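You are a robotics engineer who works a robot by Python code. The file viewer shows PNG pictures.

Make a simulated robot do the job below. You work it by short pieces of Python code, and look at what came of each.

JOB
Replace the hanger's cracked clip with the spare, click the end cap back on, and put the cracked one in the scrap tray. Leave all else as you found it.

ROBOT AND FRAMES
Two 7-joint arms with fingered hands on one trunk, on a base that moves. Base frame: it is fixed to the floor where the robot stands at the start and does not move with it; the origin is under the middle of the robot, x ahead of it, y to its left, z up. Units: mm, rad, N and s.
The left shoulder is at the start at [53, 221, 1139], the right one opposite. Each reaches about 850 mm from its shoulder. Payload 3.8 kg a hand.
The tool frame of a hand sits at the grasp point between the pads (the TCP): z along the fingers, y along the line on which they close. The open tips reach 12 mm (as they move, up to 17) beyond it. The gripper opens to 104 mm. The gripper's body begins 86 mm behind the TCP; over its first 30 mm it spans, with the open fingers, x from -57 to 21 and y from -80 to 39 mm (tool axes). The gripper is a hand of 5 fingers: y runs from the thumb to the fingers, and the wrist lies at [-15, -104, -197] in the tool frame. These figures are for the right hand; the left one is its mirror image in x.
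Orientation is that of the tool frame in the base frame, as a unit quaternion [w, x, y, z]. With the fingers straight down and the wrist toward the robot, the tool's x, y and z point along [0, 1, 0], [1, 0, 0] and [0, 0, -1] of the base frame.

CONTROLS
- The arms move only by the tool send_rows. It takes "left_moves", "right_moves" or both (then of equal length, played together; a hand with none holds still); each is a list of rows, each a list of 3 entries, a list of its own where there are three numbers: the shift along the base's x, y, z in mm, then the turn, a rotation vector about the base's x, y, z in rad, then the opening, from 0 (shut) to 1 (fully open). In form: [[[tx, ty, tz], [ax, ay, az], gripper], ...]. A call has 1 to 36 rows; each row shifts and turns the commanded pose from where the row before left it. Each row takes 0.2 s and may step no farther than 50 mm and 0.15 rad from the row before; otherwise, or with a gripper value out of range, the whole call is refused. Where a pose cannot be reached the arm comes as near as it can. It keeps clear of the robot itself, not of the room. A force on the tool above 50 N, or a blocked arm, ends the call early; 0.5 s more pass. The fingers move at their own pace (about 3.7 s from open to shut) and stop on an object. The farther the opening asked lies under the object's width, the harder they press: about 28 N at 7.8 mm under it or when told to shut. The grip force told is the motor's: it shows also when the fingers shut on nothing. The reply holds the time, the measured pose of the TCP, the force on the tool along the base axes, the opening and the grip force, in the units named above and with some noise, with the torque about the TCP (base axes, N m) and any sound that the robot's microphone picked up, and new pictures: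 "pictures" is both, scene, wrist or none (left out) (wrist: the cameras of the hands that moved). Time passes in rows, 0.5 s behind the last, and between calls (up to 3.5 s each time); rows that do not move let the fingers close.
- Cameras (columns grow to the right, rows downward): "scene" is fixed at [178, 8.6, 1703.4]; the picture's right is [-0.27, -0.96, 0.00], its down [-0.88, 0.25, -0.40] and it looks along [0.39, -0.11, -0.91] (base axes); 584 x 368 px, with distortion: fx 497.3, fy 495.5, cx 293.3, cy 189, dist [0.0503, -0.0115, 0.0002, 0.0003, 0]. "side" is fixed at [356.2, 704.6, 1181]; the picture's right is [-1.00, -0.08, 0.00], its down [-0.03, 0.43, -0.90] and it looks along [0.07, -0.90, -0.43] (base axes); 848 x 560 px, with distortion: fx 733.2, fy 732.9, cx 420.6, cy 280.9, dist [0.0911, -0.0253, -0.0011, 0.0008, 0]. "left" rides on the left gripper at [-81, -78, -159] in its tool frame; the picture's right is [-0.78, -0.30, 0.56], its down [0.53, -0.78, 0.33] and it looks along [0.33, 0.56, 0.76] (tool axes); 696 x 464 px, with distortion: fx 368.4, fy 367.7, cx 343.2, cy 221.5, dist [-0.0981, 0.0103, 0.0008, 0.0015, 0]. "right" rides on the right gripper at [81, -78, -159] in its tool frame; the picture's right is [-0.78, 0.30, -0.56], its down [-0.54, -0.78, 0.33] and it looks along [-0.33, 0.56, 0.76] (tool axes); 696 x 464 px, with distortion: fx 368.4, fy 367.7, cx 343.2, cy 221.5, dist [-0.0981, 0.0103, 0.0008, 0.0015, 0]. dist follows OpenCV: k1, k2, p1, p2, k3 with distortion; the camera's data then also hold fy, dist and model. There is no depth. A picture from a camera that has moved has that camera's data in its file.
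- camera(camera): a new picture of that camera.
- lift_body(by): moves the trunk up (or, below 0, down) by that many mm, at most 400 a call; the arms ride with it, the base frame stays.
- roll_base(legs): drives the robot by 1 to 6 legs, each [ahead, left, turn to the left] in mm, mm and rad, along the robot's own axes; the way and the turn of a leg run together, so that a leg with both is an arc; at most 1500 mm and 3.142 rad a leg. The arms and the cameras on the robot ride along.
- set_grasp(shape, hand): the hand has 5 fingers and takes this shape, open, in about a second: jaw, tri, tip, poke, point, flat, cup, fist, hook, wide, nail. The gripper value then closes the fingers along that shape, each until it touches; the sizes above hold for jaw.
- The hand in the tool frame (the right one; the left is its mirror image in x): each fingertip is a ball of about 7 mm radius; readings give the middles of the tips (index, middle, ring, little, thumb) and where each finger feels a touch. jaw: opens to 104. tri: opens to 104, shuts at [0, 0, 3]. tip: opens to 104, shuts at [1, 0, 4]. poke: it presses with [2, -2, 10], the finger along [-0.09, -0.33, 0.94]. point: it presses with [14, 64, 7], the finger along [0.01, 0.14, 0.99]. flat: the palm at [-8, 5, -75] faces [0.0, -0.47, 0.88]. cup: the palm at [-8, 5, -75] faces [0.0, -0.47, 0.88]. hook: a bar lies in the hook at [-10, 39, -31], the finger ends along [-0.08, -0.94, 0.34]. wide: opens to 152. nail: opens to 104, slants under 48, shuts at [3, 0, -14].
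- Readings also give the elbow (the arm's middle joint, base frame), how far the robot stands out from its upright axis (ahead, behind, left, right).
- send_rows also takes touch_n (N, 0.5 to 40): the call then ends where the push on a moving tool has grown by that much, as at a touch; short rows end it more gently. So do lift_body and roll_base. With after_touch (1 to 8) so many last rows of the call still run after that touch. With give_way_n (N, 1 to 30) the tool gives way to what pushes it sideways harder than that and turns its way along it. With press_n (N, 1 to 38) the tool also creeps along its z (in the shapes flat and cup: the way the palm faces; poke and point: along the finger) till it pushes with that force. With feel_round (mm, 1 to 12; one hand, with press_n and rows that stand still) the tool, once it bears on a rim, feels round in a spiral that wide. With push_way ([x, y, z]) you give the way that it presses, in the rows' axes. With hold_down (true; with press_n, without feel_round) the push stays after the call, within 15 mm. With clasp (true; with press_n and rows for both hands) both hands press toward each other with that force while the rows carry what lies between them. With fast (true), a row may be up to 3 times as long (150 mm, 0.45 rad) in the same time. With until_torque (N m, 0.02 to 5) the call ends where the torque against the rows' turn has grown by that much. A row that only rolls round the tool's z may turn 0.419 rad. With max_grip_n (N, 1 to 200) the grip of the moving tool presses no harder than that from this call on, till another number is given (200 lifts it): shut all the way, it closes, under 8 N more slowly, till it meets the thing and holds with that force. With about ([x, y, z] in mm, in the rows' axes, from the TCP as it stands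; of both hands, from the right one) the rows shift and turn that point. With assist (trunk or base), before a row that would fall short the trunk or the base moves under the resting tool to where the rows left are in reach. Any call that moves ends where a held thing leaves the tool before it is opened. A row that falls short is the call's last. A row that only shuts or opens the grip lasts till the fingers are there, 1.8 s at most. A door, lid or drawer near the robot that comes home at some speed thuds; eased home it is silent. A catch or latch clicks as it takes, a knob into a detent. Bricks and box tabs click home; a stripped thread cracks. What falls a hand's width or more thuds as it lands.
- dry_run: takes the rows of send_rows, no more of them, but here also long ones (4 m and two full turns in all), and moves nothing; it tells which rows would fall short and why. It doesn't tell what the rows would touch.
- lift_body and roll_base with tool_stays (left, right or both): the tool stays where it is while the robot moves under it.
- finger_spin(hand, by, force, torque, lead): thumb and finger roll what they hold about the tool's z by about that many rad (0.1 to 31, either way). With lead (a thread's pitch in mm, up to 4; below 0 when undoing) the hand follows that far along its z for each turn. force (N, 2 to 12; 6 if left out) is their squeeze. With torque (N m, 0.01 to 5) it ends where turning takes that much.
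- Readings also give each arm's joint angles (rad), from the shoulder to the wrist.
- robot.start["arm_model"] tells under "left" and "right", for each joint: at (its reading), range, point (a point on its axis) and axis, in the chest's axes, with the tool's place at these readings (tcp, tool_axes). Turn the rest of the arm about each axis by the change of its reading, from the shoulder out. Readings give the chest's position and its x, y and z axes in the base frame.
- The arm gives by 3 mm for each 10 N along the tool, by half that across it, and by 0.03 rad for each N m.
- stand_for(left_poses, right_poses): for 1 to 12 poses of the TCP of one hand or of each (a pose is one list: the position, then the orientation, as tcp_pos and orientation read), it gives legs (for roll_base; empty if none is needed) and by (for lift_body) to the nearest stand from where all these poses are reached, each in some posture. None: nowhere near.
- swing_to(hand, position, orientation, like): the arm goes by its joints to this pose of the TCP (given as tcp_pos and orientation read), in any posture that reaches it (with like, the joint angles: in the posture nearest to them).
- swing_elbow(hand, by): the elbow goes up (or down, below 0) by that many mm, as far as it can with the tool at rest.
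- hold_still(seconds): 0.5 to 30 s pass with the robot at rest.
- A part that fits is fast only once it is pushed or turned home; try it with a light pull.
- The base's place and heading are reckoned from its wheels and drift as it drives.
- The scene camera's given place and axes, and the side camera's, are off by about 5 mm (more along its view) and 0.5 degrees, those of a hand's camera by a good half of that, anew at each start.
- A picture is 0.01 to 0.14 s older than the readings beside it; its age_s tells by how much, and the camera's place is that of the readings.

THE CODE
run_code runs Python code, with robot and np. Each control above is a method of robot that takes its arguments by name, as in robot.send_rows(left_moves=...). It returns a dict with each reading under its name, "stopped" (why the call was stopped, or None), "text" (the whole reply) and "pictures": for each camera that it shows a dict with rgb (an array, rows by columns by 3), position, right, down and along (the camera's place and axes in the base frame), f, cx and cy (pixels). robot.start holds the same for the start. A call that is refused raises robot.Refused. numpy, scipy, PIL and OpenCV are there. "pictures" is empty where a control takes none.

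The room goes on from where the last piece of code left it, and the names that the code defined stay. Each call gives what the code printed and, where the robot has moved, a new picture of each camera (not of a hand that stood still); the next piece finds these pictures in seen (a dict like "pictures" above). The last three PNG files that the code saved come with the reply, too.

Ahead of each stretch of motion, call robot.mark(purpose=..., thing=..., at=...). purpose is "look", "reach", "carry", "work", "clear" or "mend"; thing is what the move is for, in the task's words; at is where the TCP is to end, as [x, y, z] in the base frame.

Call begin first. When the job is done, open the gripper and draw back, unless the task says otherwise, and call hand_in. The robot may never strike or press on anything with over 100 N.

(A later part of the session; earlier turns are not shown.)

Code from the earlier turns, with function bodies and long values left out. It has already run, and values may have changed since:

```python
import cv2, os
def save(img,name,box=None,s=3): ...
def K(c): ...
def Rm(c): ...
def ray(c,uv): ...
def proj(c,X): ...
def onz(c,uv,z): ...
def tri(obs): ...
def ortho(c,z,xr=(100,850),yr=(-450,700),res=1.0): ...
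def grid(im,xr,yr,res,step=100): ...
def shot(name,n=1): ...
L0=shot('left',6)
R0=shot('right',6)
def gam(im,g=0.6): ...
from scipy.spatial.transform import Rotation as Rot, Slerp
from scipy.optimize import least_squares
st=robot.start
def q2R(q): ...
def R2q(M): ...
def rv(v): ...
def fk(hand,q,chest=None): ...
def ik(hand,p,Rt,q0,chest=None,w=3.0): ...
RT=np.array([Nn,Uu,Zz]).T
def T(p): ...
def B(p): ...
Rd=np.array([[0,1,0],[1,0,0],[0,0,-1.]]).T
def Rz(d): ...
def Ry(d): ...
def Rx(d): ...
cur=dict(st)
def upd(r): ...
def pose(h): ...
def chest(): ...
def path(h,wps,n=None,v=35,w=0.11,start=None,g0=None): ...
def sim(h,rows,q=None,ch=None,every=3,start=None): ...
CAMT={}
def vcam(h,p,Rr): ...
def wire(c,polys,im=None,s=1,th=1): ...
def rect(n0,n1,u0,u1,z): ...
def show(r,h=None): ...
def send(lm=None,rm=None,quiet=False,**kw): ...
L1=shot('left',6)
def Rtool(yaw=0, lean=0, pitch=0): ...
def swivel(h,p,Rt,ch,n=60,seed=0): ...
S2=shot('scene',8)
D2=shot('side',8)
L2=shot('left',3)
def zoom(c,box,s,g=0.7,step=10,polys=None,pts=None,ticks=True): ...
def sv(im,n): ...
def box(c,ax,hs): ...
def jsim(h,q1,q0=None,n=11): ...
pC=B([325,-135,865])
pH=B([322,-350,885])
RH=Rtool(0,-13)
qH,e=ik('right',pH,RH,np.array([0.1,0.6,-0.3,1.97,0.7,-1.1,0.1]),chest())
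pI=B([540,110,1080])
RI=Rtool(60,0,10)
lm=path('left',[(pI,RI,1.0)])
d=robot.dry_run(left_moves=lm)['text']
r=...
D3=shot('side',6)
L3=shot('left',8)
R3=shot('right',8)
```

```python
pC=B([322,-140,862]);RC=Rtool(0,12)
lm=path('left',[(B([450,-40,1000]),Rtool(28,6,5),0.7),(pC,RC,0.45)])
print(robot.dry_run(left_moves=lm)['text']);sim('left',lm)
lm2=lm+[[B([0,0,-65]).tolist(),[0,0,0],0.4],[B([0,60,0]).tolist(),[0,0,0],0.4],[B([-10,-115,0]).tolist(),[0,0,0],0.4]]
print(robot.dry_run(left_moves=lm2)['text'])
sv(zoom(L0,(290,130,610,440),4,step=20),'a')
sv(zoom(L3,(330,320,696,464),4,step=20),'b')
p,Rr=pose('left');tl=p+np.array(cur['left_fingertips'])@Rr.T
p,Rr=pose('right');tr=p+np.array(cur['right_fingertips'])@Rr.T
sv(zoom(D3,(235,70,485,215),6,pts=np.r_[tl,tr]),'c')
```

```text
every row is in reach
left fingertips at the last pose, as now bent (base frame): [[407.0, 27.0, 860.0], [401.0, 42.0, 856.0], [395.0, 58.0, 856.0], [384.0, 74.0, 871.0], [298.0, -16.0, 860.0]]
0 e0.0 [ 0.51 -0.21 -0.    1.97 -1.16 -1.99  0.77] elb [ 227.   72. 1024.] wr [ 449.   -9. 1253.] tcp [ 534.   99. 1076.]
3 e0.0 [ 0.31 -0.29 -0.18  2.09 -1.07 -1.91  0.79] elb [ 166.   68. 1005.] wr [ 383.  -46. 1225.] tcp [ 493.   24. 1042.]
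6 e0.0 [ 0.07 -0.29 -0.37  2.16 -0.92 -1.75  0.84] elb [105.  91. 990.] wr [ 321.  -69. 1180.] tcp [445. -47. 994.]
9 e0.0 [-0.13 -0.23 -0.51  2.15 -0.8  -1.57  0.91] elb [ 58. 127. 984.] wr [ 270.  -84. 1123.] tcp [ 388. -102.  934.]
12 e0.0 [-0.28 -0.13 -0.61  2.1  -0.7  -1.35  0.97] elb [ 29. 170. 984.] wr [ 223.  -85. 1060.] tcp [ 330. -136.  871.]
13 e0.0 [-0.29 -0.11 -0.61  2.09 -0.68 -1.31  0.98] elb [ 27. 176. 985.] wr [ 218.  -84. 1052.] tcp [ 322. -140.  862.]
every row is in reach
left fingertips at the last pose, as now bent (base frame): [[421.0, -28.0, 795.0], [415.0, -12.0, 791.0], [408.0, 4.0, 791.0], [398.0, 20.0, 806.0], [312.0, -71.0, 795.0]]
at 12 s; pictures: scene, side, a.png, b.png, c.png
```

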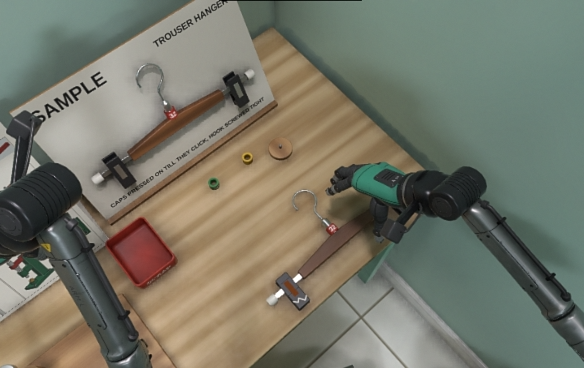

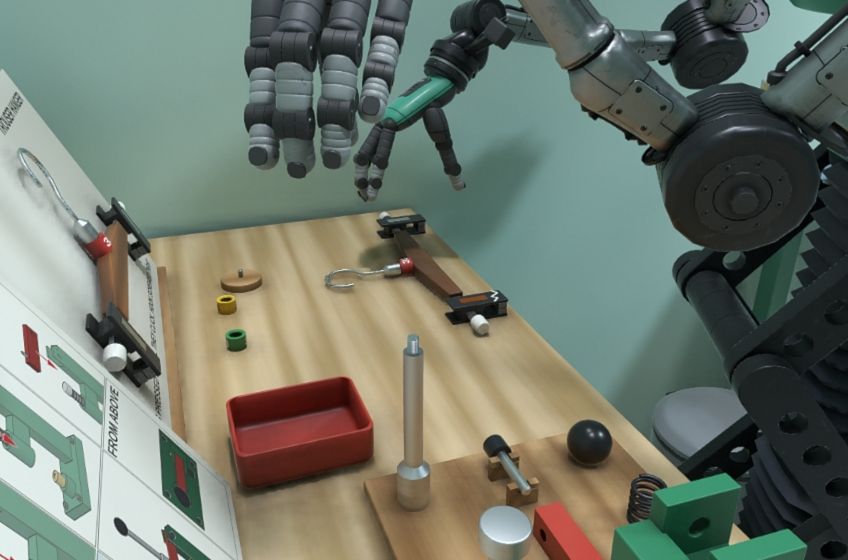

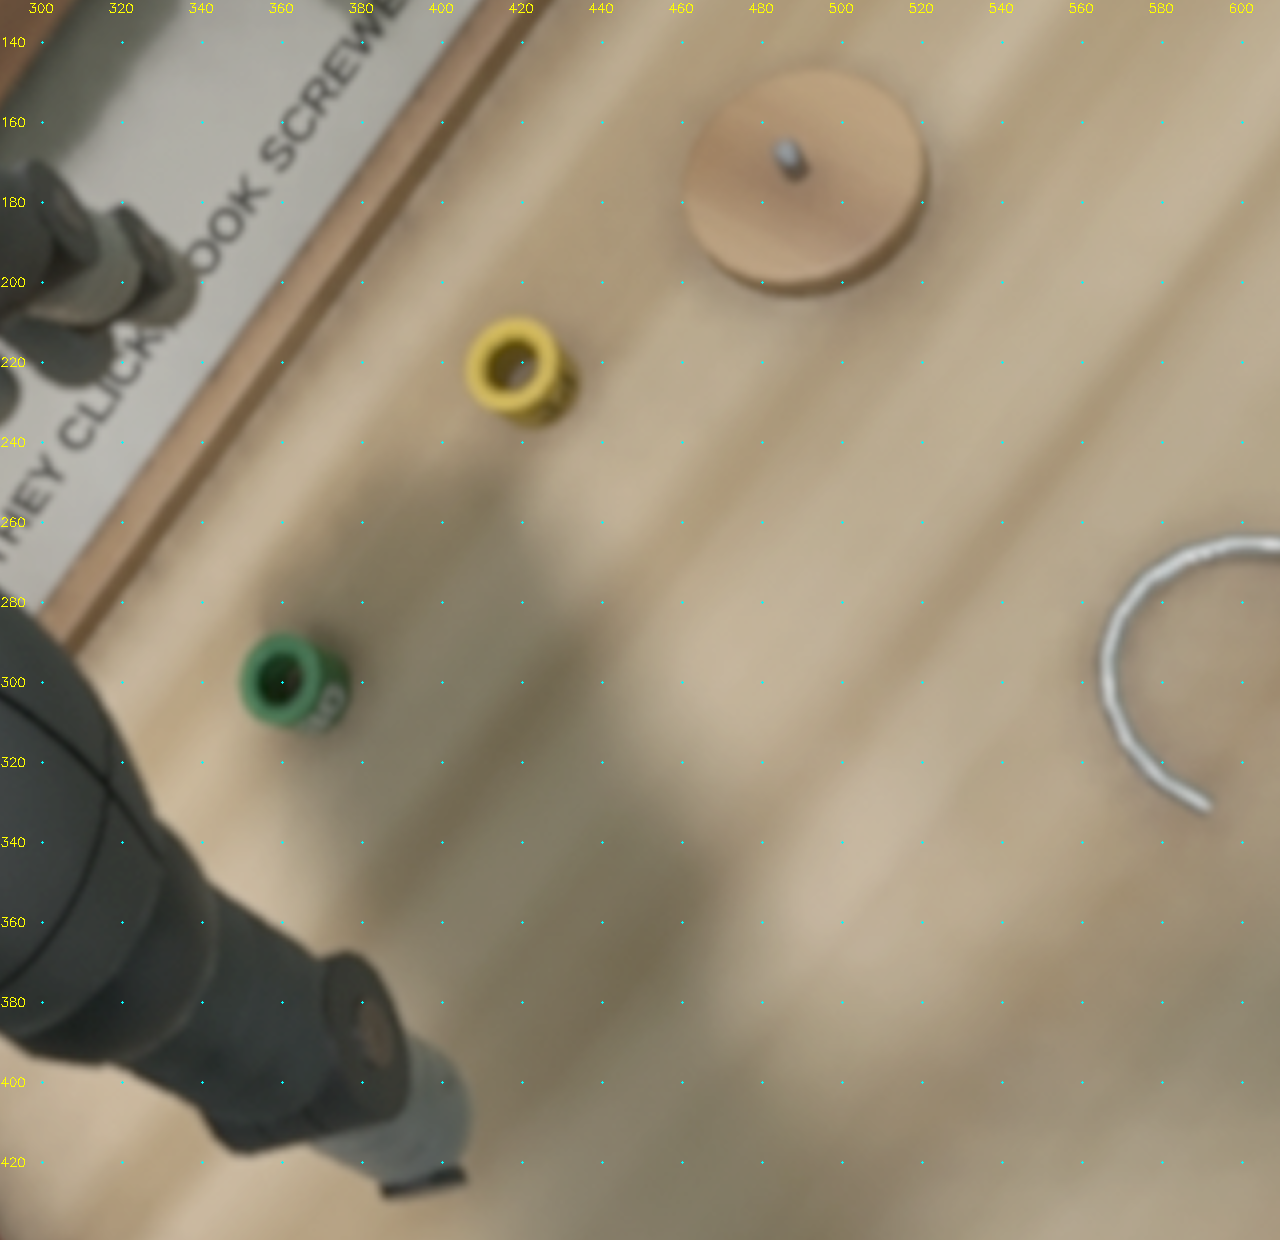

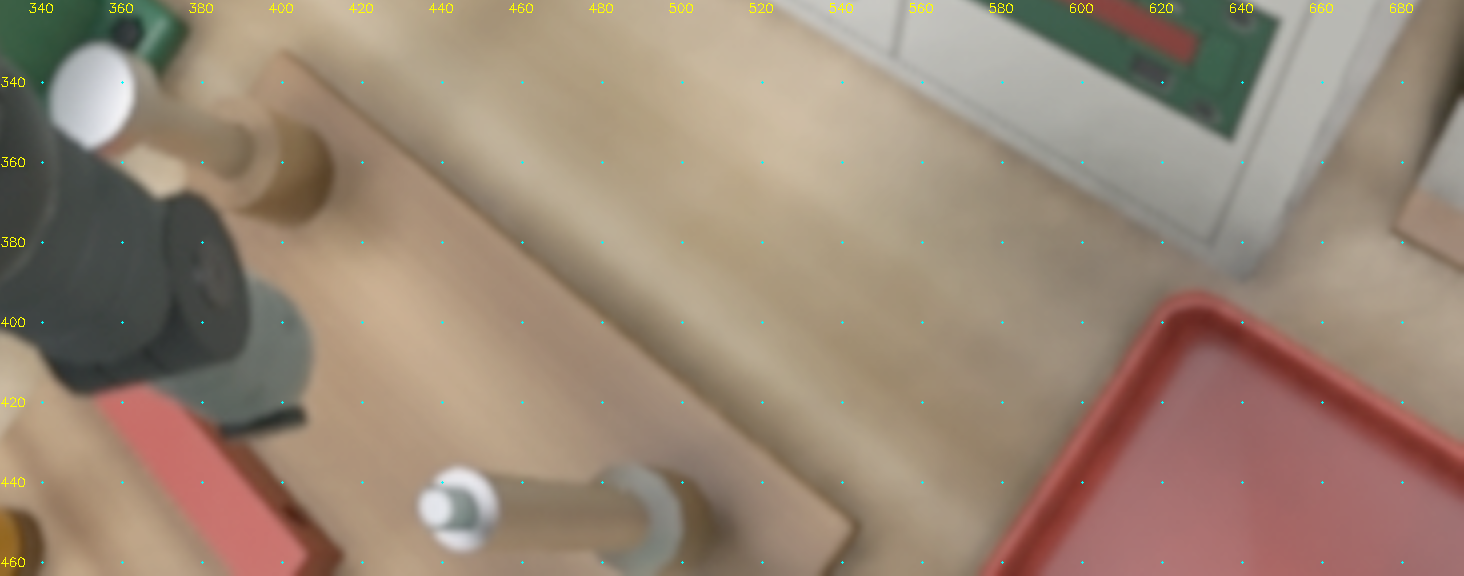

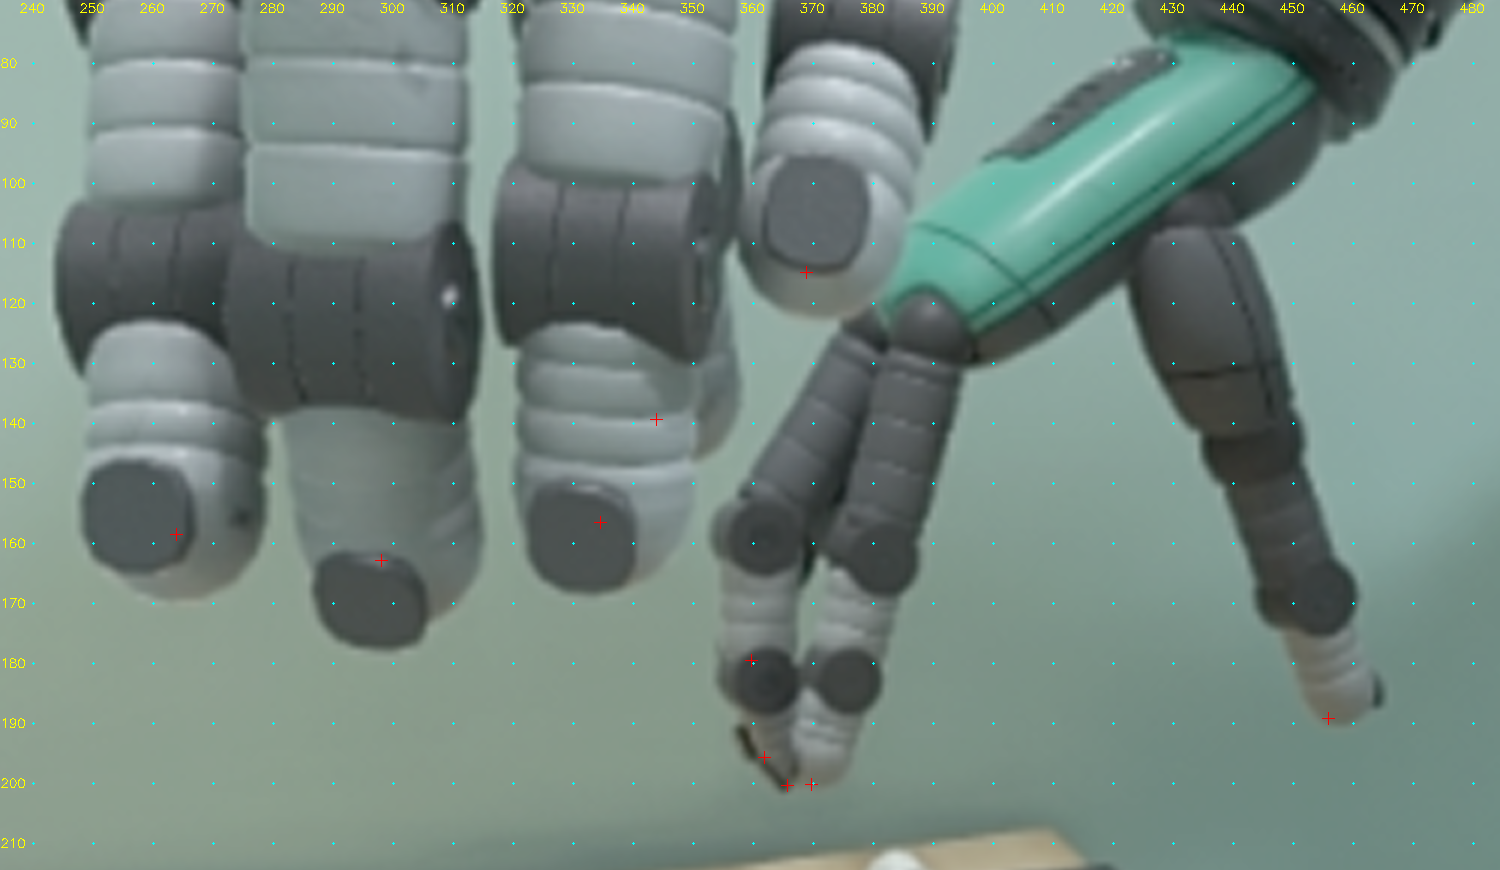

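```python
VIEWS={'S':('scene',S2),'D':('side',D2),'R0':('right',R0),'R3':('right',R3),'L0':('left',L0),'L1':('left',L1),'L3':('left',L3)}
OBS={
'cHR':{'D':(444.5,298),'S':(285.3,271.5),'R3':(109.8,212.7)},
'cHL':{'D':(453,308.3),'S':(275,280.3),'R3':(78,196.2)},
'cJL':{'D':(507.5,299),'S':(299,308.5),'R3':(9.3,278)},
'cJR':{'D':(498,289.8),'S':(309.3,299.3),'R3':(45.5,296)},
'cJLb':{'D':(506.5,314.8),'R3':(20,288)},
'rHL':{'R0':(214.5,107.3),'S':(380.7,191.5),'D':(381.3,224.5)},
'rHR':{'R0':(245,117),'R3':(438.5,365),'S':(389.8,183.5),'D':(376.3,219)},
'rJR':{'R0':(240.2,190),'R3':(422.5,456),'S':(414.3,207.3),'D':(419.5,213.5)},
'rJL':{'R0':(206.2,183.2),'R3':(393,444.8),'D':(425.2,219)},
'rJLb':{'R0':(199.3,194.5),'R3':(379.3,443.7),'D':(425,232.3)},
'rJRb':{'R0':(232,200.5),'R3':(408.5,454.5)},
'green':{'R3':(259.3,53),'S':(213.2,182.2),'D':(235.3,333.8),'L0':(359.6,299.3)},
'yellow':{'R3':(331.7,91.6),'S':(246.9,156.8),'D':(225.6,298.7),'L0':(417.8,220.7)},
'pin':{'R3':(381.6,133.5),'S':(280,145),'D':(239.9,269.3),'L0':(486,167.3)},
'hook':{'R3':(278.5,204.8),'S':(297.6,209.8),'D':(353.5,283.8),'L0':(592.3,331.3)},
'tcorner':{'S':(447,190.7),'D':(409.7,207.5),'R0':(325.2,234.8)},
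'rod':{'L3':(438.3,446.3),'D':(412.6,335.8),'S':(83.5,304.7)},
'kit':{'L3':(543,451),'D':(364,480.5),'S':(121.7,293.3)},
'sJ1':{'L1':(550.3,440),'L3':(361.5,274.8)},
'sJ2':{'L1':(538.3,455.5),'L3':(357,289.7)},
'pr1':{'D':(653,491),'L1':(428,408)},'pr2':{'D':(710,553),'L1':(422,387)}}
KNOWN=[('D',tl[0],(264,154)),('D',tl[1],(299.5,158.5)),('D',tl[2],(335.3,152.5)),('D',tl[3],(372.5,108)),('D',tr[4],(457.7,184.5)),('D',tr[0],(371,195.3))]
ftl=np.array(st['left_fingertips']);ftr=np.array(st['right_fingertips'])
TIPS=[('right',ftr[0],(350,198.3)),('right',ftr[1],(370.7,213.3)),('right',ftr[2],(394,224.5)),('right',ftr[4],(287,402.5)),('left',ftl[0],(328.7,200.5)),('left',ftl[1],(307.5,215.5)),('left',ftl[4],(391,407))]
def orth(M):
    u,_,vt=np.linalg.svd(M);return u@vt
# nominal mounts
Mr=orth((CAMT['right'][1]+np.diag([-1,1,1])@CAMT['left'][1]@np.diag([-1,1,1]))/2)
print(CAMT,Mr)
MOUNT={'right':(np.array([81,-78,-159.]),Mr),'left':(np.array([-81,-78,-159.]),np.diag([-1,1,1])@Mr@np.diag([-1,1,1]))}
def adj(c,d):
    c=dict(c);M=orth(Rm(c));c['position']=c['position']+M.T@d[:3];c['right'],c['down'],c['along']=rv(d[3:6])@M;return c
def toolcam(h):
    c=dict(L0 if h=='left' else R0);c['position']=MOUNT[h][0];c['right'],c['down'],c['along']=MOUNT[h][1];return c
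def fproj(c,X):
    Xc=Rm(c)@(X-c['position']);x,y=Xc[0]/Xc[2],Xc[1]/Xc[2];r2=x*x+y*y;k1,k2,p1,p2,k3=c['dist'];f=1+k1*r2+k2*r2*r2
    return np.array([(x*f+2*p1*x*y+p2*(r2+2*x*x))*c['f']+c['cx'],(y*f+p1*(r2+2*y*y)+2*p2*x*y)*c['fy']+c['cy']])
CN=['scene','side','left','right']
def BA(verbose=True):
    global CAL,PT,VC
    hv=[v for v in VIEWS if VIEWS[v][0] in('left','right')];names=list(OBS)
    X0=np.array([tri([(VIEWS[v][1],uv) for v,uv in OBS[n].items()])[0] for n in names])
    def cams(x):
        cal={n:x[6*i:6*i+6] for i,n in enumerate(CN)};o={}
        for v,(n,c) in VIEWS.items():
            d=cal[n]+(x[24+6*hv.index(v):30+6*hv.index(v)] if v in hv else 0);o[v]=adj(c,d)
        return cal,o
    nc=24+6*len(hv)
    def f(x):
        cal,o=cams(x);X=x[nc:].reshape(-1,3);r=[]
        for i,n in enumerate(names):
            for v,uv in OBS[n].items(): r+=list((fproj(o[v],X[i])-uv)/0.5)
        for v,Xk,uv in KNOWN: r+=list((fproj(o[v],Xk)-uv)/1.2)
        tc={h:adj(toolcam(h),cal[h]) for h in('left','right')}
        for h,Xk,uv in TIPS: r+=list((fproj(tc[h],Xk)-uv)/0.9)
        for n in CN: r+=list(cal[n]/(np.array([5,5,8,.009,.009,.009])*(1 if n in('scene','side') else .6)))
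        for i in range(len(hv)): r+=list(x[24+6*i:30+6*i]/np.array([.6,.6,.6,.002,.002,.002]))
        return np.array(r)
    x0=np.r_[np.zeros(nc),X0.ravel()]
    s=least_squares(f,x0,x_scale=np.r_[np.tile([1,1,1,.002,.002,.002],nc//6),np.ones(X0.size)],loss='soft_l1',f_scale=2,max_nfev=25)
    CAL,VC=cams(s.x);PT=dict(zip(names,s.x[nc:].reshape(-1,3)))
    print('cost',s.cost,len(s.fun)-len(x0))
    for n in CN: print(n,CAL[n][:3],np.degrees(CAL[n][3:]))
    for i,v in enumerate(hv): print(v,s.x[24+6*i:27+6*i],np.degrees(s.x[27+6*i:30+6*i]))
    if verbose:
        for n in names: print(n,T(PT[n]),{v:(fproj(VC[v],PT[n])-uv).round(1).tolist() for v,uv in OBS[n].items()})
        print([(fproj(VC[v],Xk)-uv).round(1).tolist() for v,Xk,uv in KNOWN]);print([(fproj(adj(toolcam(h),CAL[h]),Xk)-uv).round(1).tolist() for h,Xk,uv in TIPS])
BA()
```

```text
{'left': (array([ -80.8,  -78.4, -159.2]), array([[-0.78, -0.3 ,  0.56],
       [ 0.53, -0.78,  0.33],
       [ 0.34,  0.56,  0.76]])), 'right': (array([  80.3,  -78.4, -160.1]), array([[-0.78,  0.29, -0.56],
       [-0.53, -0.78,  0.33],
       [-0.33,  0.56,  0.76]]))} [[-0.78  0.3  -0.56]
 [-0.53 -0.78  0.33]
 [-0.33  0.56  0.76]]
cost 25.04520037632228 92
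scene [ 0.45 -2.2   2.53] [ 0.89 -0.54 -0.52]
side [-1.12 -1.07  5.64] [ 0.4   0.05 -0.  ]
left [ 0.07 -0.33  1.58] [ 0.1  -0.13  0.13]
right [3.46 1.54 1.46] [ 0.07 -0.12 -0.09]
R0 [-0.22  0.41  0.08] [0.07 0.05 0.04]
R3 [-0.22 -0.79  0.08] [-0.12  0.02 -0.03]
L0 [ 0.12 -0.56 -0.42] [-0.07 -0.02  0.05]
L1 [-0.25  0.04  0.05] [ 0.    0.07 -0.04]
L3 [ 0.2  -0.   -0.08] [ 0.   -0.05  0.01]
cHR [ 338.02 -203.75  800.35] {'D': [0.0, 0.1], 'S': [0.1, -0.2], 'R3': [-0.1, -0.0]}
cHL [ 338.42 -178.46  799.94] {'D': [-0.4, -0.1], 'S': [-0.2, -0.2], 'R3': [-0.2, 0.2]}
cJL [ 271.34 -178.38  799.69] {'D': [-0.1, 0.0], 'S': [-0.0, -0.1], 'R3': [-0.0, 0.0]}
cJR [ 271.44 -203.44  799.61] {'D': [-0.2, 0.1], 'S': [0.1, -0.2], 'R3': [-0.1, 0.0]}
cJLb [ 271.16 -178.01  779.53] {'D': [0.3, -0.0], 'R3': [0.1, -0.1]}
rHL [ 337.25 -449.42  800.01] {'R0': [-0.1, 0.1], 'S': [-0.0, -0.2], 'D': [-0.0, -0.1]}
rHR [ 337.57 -474.76  799.3 ] {'R0': [-0.1, -0.1], 'R3': [0.0, 0.3], 'S': [-0.2, 0.1], 'D': [-0.4, -0.1]}
rJR [ 270.48 -474.42  799.52] {'R0': [-0.0, 0.2], 'R3': [0.1, -0.2], 'S': [-0.0, 0.3], 'D': [-0.0, -0.2]}
rJL [ 270.65 -449.43  799.55] {'R0': [0.3, -0.1], 'R3': [-0.3, 0.1], 'D': [0.0, -0.0]}
rJLb [ 270.55 -449.56  778.76] {'R0': [0.0, 0.1], 'R3': [0.0, -0.2], 'D': [0.2, -0.0]}
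rJRb [ 270.12 -474.57  780.08] {'R0': [-0.1, 0.0], 'R3': [0.1, -0.0]}
green [ 570.21 -212.74  794.59] {'R3': [0.3, 0.3], 'S': [-0.3, 0.2], 'D': [0.2, -0.0], 'L0': [-0.3, -0.0]}
yellow [ 570.37 -299.43  794.47] {'R3': [-0.1, 0.3], 'S': [-0.0, 0.2], 'D': [0.0, -0.1], 'L0': [-0.2, -0.1]}
pin [ 545.34 -366.69  798.41] {'R3': [0.1, -0.1], 'S': [0.0, 0.2], 'D': [-0.2, -0.0], 'L0': [0.1, 0.1]}
hook [ 417.78 -304.75  784.41] {'R3': [0.0, -1.7], 'S': [0.5, 0.3], 'D': [0.3, 0.8], 'L0': [0.4, -0.2]}
tcorner [ 255.54 -561.48  776.92] {'S': [0.3, -0.2], 'D': [0.0, 0.0], 'R0': [-0.1, -0.1]}
rod [475.43  79.51 931.51] {'L3': [0.1, -0.0], 'D': [0.2, 0.0], 'S': [-0.1, -0.3]}
kit [504.6   45.27 788.63] {'L3': [0.0, 0.1], 'D': [-0.0, 0.0], 'S': [-0.1, 0.1]}
sJ1 [534.86 355.22 803.63] {'L1': [-0.1, 0.0], 'L3': [0.1, -0.1]}
sJ2 [512.72 346.9  802.04] {'L1': [0.0, -0.0], 'L3': [-0.0, 0.0]}
pr1 [465.5  315.92 992.78] {'D': [0.0, -0.0], 'L1': [0.1, -0.0]}
pr2 [465.2  345.58 991.77] {'D': [-0.1, 0.0], 'L1': [-0.2, 0.0]}
[[0.4, -0.3], [-0.4, -0.4], [1.1, -0.9], [-1.3, 1.0], [0.2, -0.2], [0.1, 0.3]]
[[0.7, -0.1], [-0.5, -0.3], [0.9, 0.8], [-0.1, 0.1], [-0.3, 1.3], [1.2, 0.4], [-0.5, -0.6]]
at 12 s; pictures: none, as the robot has not moved
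```

```python
c=VC['R3']
print('bar',[T(onz(c,p,792)) for p in[(96.5,236.3),(118.3,247.8),(110,259),(88,247.8),(47.5,212.3),(39,223),(35.5,216)]])
print('body end',[T(onz(c,p,797)) for p in[(124,242),(109.5,262.5)]])
print('hub',[T(onz(c,p,800)) for p in[(67,209.5),(42,238.3)]],'strip',[T(onz(c,p,800)) for p in[(74.5,215.5),(42.5,254.5)]])
print('ring',[T(onz(c,p,790)) for p in[(254,287),(279,297),(285,281),(261,269)]])
def cyl(c0,c1,r,n=24):
    c0=np.array(c0,float);c1=np.array(c1,float);a=(c1-c0)/np.linalg.norm(c1-c0);e=np.cross(a,[0.01,0.02,1]);e/=np.linalg.norm(e);f=np.cross(a,e)
    t=np.linspace(0,2*np.pi,n+1)[:,None];return [c0+r*(np.cos(t)*e+np.sin(t)*f),c1+r*(np.cos(t)*e+np.sin(t)*f)]
def orthoT(c,z,nr,ur,res,step=10):
    c2=dict(c);c2['position']=T(c['position']);
    for k in('right','down','along'): c2[k]=T(c[k])
    im=gam(ortho(c2,z,nr,ur,res),.7).copy()
    for x in np.arange(np.ceil(nr[0]/step)*step,nr[1],step):
        r=int(round((nr[1]-x)/res));cv2.putText(im,str(int(x)),(2,r+4),0,0.4,(255,255,0),1)
        for y in np.arange(np.ceil(ur[0]/step)*step,ur[1],step): cv2.circle(im,(int(round((ur[1]-y)/res)),r),1,(0,255,255),-1)
    for y in np.arange(np.ceil(ur[0]/step)*step,ur[1],step): cv2.putText(im,str(int(y)),(int(round((ur[1]-y)/res))-16,12),0,0.38,(255,255,0),1)
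    return im
sv(np.vstack([orthoT(VC['R3'],796,(285,375),(-450,-130),0.2),orthoT(VC['R0'],796,(285,375),(-450,-130),0.2)]),'a')
pol=[(k,(255,0,0)) for k in cyl(B([314.5,-160,790]),B([314.5,-143,790]),8)]
sv(np.hstack([zoom(VC['R3'],(0,185,60,240),12,polys=pol),zoom(VC['D'],(455,295,505,350),12,polys=pol)]),'b')
c=VC['L3']
print('spare',[T(onz(c,p,801)) for p in[(361.5,274.8),(357,289.7),(398.8,279.8),(394.5,296.7)]],[T(onz(c,p,781)) for p in[(405,284),(400.8,300.8)]])
print('press base',[T(onz(c,p,793)) for p in[(339,294),(372,323.5)]])
print('board foot',[T(onz(c,p,780)) for p in[(362,223),(421,259),(525,322),(640,388)]])
print('board top',T(tri([(VC['L3'],(320,40)),(VC['L1'],(590,164))])[0]),tri([(VC['L3'],(320,40)),(VC['L1'],(590,164)),(adj(L2,CAL['left']),(630,241))])[1],T(tri([(VC['L3'],(320,40)),(VC['L1'],(590,164)),(adj(L2,CAL['left']),(630,241))])[0]))
print('ram cap',T(tri([(VC['L3'],(352.5,343)),(VC['D'],(505,524))])[0]))
```

```text
bar [array([ 321.42, -203.28,  792.  ]), array([ 320.87, -220.37,  792.  ]), array([ 311.4 , -220.27,  792.  ]), array([ 311.7 , -203.49,  792.  ]), array([ 321.17, -165.28,  792.  ]), array([ 311.92, -165.76,  792.  ]), array([ 315.11, -160.53,  792.  ])]
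body end [array([ 324.77, -222.91,  797.  ]), array([ 307.87, -223.1 ,  797.  ])]
hub [array([ 326.59, -178.81,  800.  ]), array([ 301.85, -178.56,  800.  ])] strip [array([ 325.18, -185.6 ,  800.  ]), array([ 292.87, -185.73,  800.  ])]
ring [array([ 338.03, -317.17,  790.  ]), array([ 339.08, -337.26,  790.  ]), array([ 352.79, -336.61,  790.  ]), array([ 353.37, -316.03,  790.  ])]
spare [array([534.51, 357.63, 801.  ]), array([512.69, 347.79, 801.  ]), array([560.76, 295.16, 801.  ]), array([538.3 , 284.72, 801.  ])] [array([561.04, 296.89, 781.  ]), array([538.12, 286.31, 781.  ])]
press base [array([488.37, 380.24, 793.  ]), array([488.65, 295.66, 793.  ])]
board foot [array([605.26, 444.9 , 780.  ]), array([604.08, 299.57, 780.  ]), array([603.31, 131.36, 780.  ]), array([605.88,   9.13, 780.  ])]
board top [ 754.39  428.73 1044.03] [0.4, 0.3, 0.2] [ 753.86  427.4  1044.63]
ram cap [475.71 224.81 897.39]
at 12 s; pictures: a.png, b.png
```

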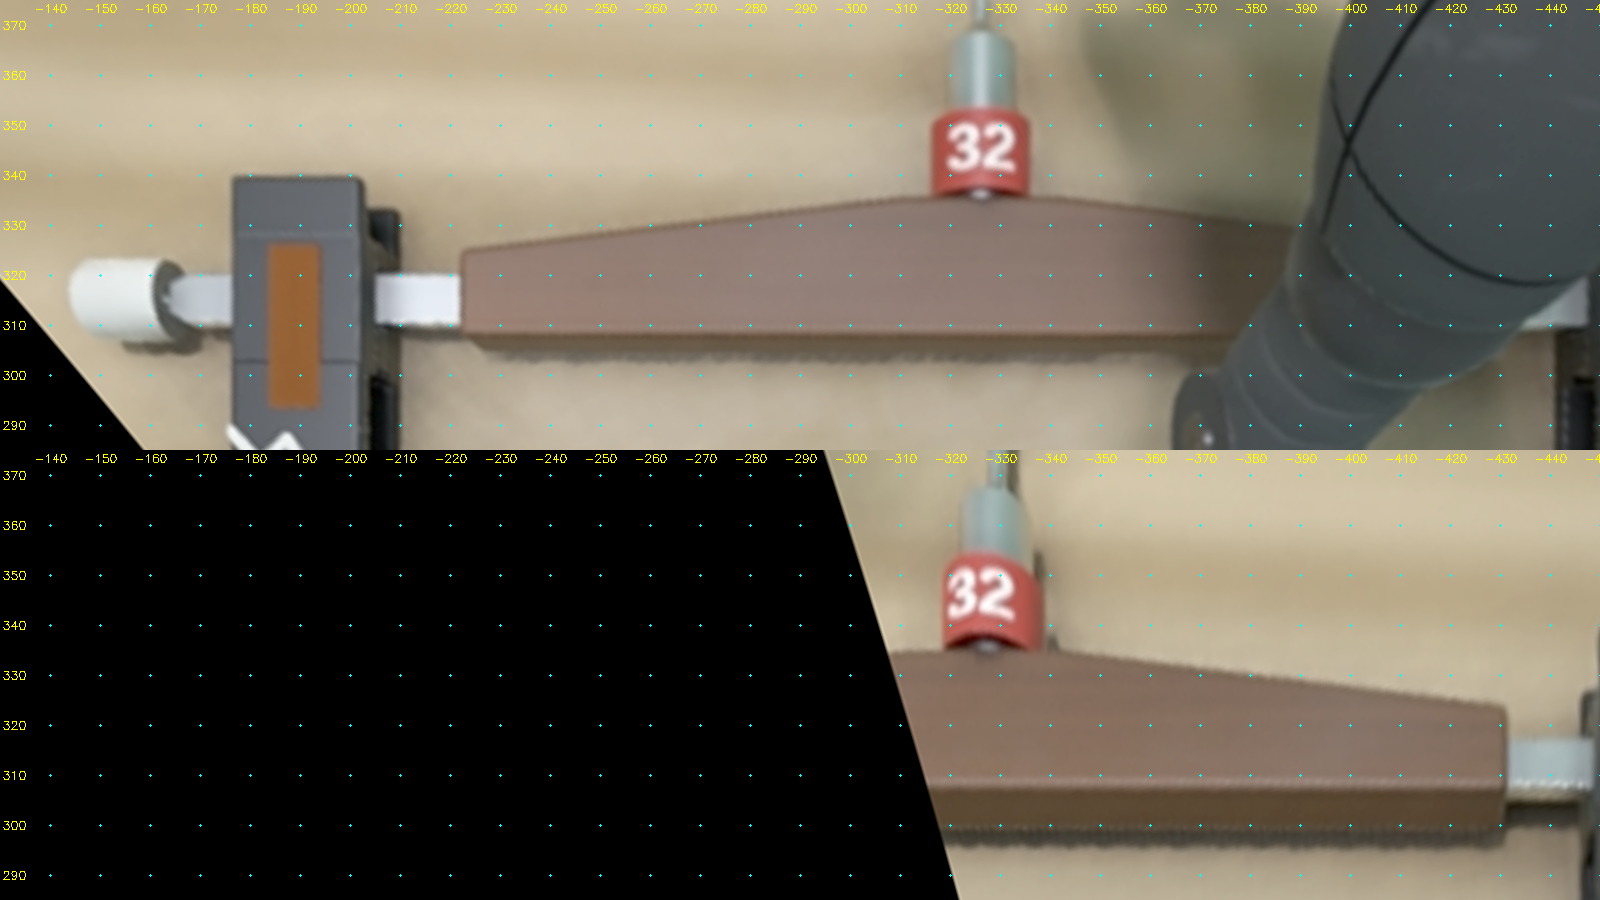

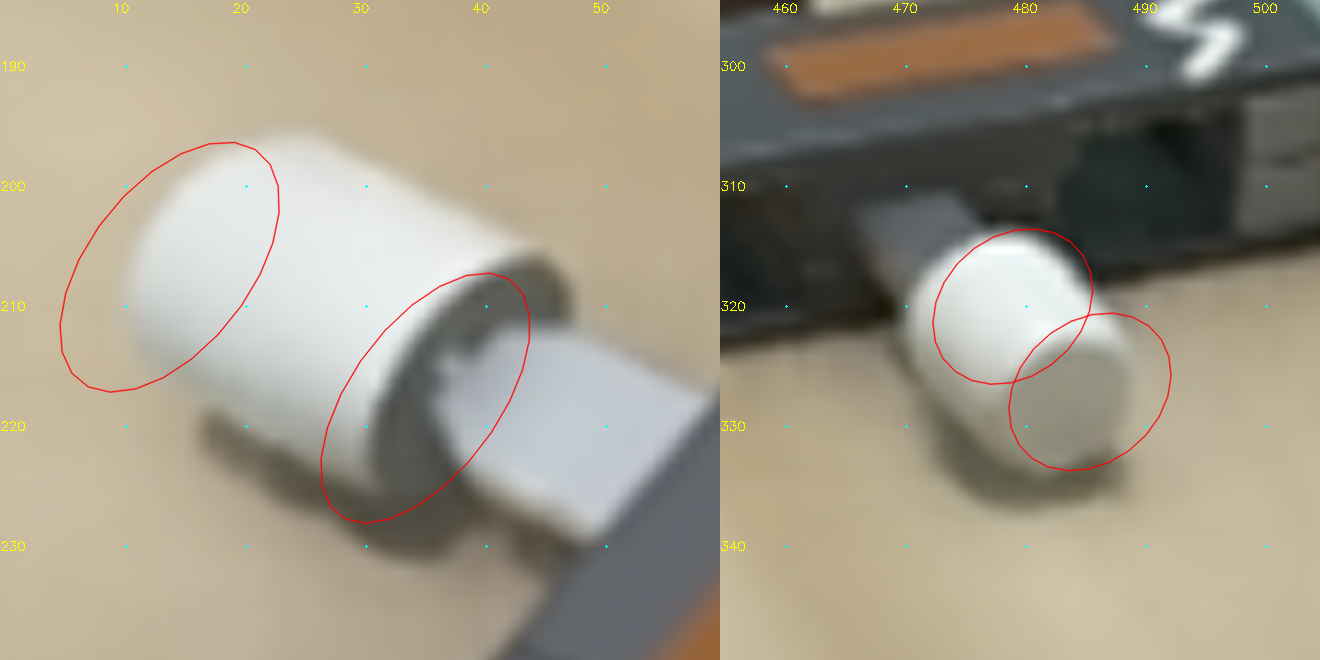

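```python
pC=B([316.3,-151,832]);RC=Rtool(0,12)
RH=Rtool(0,-13,5);pH=B([320,-356,822])
robot.mark(purpose='reach',thing='the end cap and the hanger',at=B([316.3,-152,795]).tolist())
r=upd(robot.set_grasp(shape='tip',hand='left'));print(r['left_fingertips'],r['left_opening'])
lm=path('left',[(B([450,-40,990]),Rtool(28,6,5),0.65),(B([335,-138,870]),Rtool(3,11,0),0.35),(pC,RC,0.3)],n=17)
rm=path('right',[(pH,RH,0.42)],n=17)
d=robot.dry_run(left_moves=lm,right_moves=rm)['text'];print(d)
if d.startswith('every'): r=send(lm,rm)
```

```text
[[0.2, 57.8, 2.3], [9.3, -4.0, -42.4], [25.0, -7.0, -51.9], [36.3, -8.9, -57.3], [-0.1, -58.9, 2.4]] 97.7
every row is in reach
left fingertips at the last pose, as now bent (base frame): [[404.0, 20.0, 830.0], [340.0, 11.0, 873.0], [329.0, 25.0, 877.0], [324.0, 36.0, 883.0], [296.0, -29.0, 830.0]]
right fingertips at the last pose, as now bent (base frame): [[489.0, -162.0, 826.0], [497.0, -176.0, 822.0], [504.0, -192.0, 822.0], [509.0, -211.0, 837.0], [385.0, -214.0, 817.0]]
stopped: None t 17.1
  left_tcp_pos [350.6, -4.0, 830.1]
  left_orientation [0.088, 0.537, 0.837, -0.057]
  left_contact_force [0.9, -0.3, 0.0]
  left_wrist_torque [-0.02, 0.01, 0.01]
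  left_opening 28.6
  left_grasp_force 0.0
  left_shape tip
  left_fingertips [[0.2, 19.8, 4.3], [9.3, -4.0, -47.6], [24.9, -6.8, -56.3], [36.3, -7.6, -61.3], [-0.7, -22.0, 3.7]]
  left_joint angles [0.035, 0.23, -0.902, 1.984, -0.452, -1.475, 1.41]
  left_elbow [38.9, 264.1, 975.4]
  right_tcp_pos [438.1, -191.1, 823.8]
  right_orientation [-0.074, 0.54, 0.833, 0.092]
  right_contact_force [-0.3, 0.2, 0.0]
  right_wrist_torque [-0.03, 0.03, 0.0]
  right_opening 43.3
  right_grasp_force 0.1
  right_shape jaw
  right_fingertips [[5.7, 29.5, 3.8], [-10.9, 28.7, 3.6], [-26.0, 30.3, 0.3], [-42.6, 32.2, -12.5], [0.1, -30.4, 3.3]]
  right_joint angles [-0.009, 0.621, -0.241, 1.817, 0.883, -0.89, -0.108]
  right_elbow [36.9, -385.8, 1022.0]
  left joints allow a turn about the tool's z of [5.061, -0.524]
  right joints allow a turn about the tool's z of [2.269, -2.967]
  trunk travel left (down, up) [-337.0, 119.0]
  robot x, y, heading [3.2, 1.0, -0.005]
  stands out [509.0, 371.0, 350.0, 460.0]
  chest position [-18.7, -0.8, 1267.0]
  chest axes [[0.9992, 0.0, -0.0389], [0.0, 1.0, 0.0], [0.0389, 0.0, 0.9992]]
at 17 s; pictures: scene, right, left, side
```

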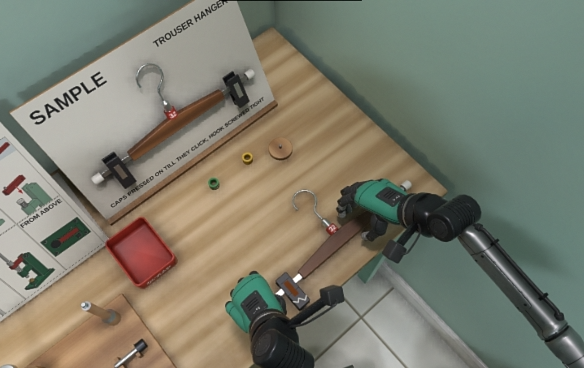

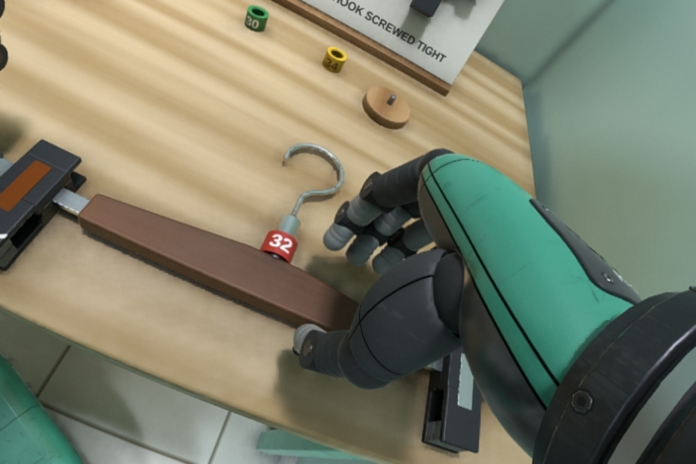

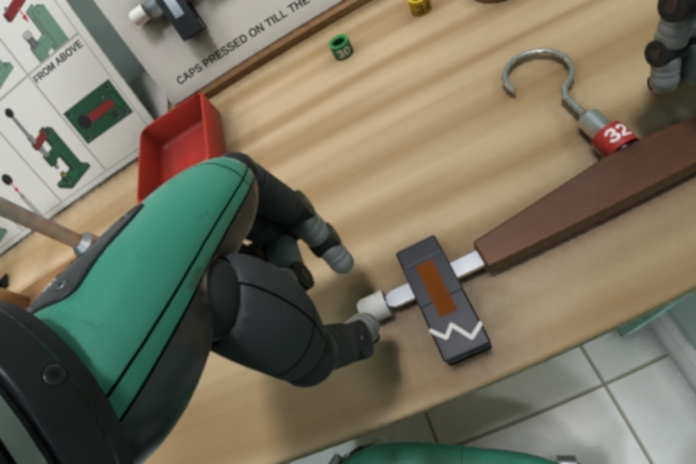

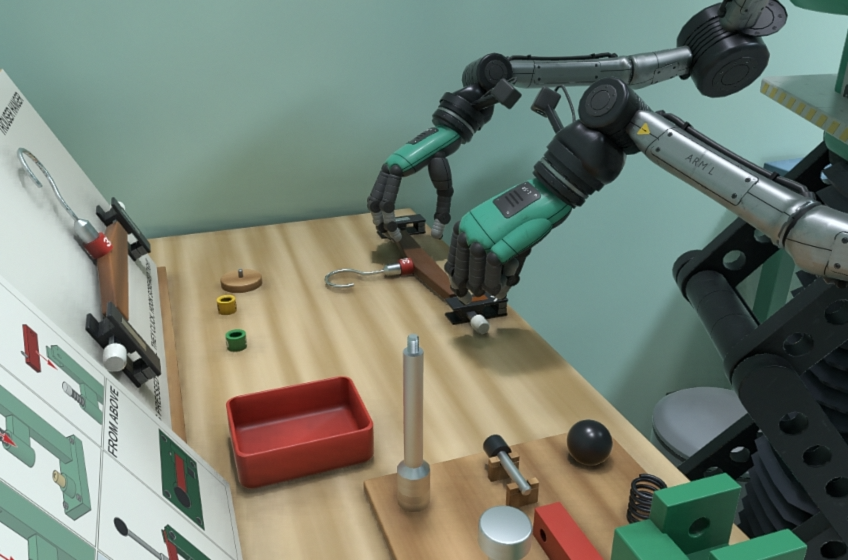

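```python
L4=shot('left',8);R4=shot('right',8);D4=shot('side',4);S4=shot('scene',4)
def tcp_from_cam(h,c):
    t,M=MOUNT[h];Rr=orth(Rm(c)).T@M;return c['position']-Rr@t,Rr
def ypl(Rr):
    e=Rot.from_matrix(RT.T@Rr@Rd.T).as_euler('ZXY',degrees=True);return np.array([e[0],-e[1],-e[2]])
for h,c in(('left',L4),('right',R4)):
    p,Rr=tcp_from_cam(h,c);print(T(p),ypl(Rr),T(pose(h)[0]),ypl(pose(h)[1]))
allp=np.array([PT[k] for k in PT if k[0] in 'crgyph' and k not in('rod','pr1','pr2')])
def tips(h,c=None):
    p,Rr=pose(h) if c is None else tcp_from_cam(h,c);return p+np.array(cur[h+'_fingertips'])@Rr.T
sv(zoom(adj(L4,CAL['left']),(310,225,505,375),8,pts=np.r_[allp,tips('left',L4)]),'a')
sv(zoom(adj(R4,CAL['right']),(0,125,125,280),7,pts=allp),'b')
sv(zoom(adj(R4,CAL['right']),(270,195,500,464),4,pts=np.r_[allp,tips('right',R4)]),'c')
```

```text
[ 315.33 -149.18  830.14] [ 0.02 12.02 -0.06] [ 316.85 -150.14  830.1 ] [-0.06 12.04 -0.05]
[ 317.86 -358.91  822.44] [ -0.24 -12.9    4.35] [ 318.16 -356.68  823.8 ] [ -0.12 -12.87   4.32]
at 17 s; pictures: a.png, b.png, c.png
```

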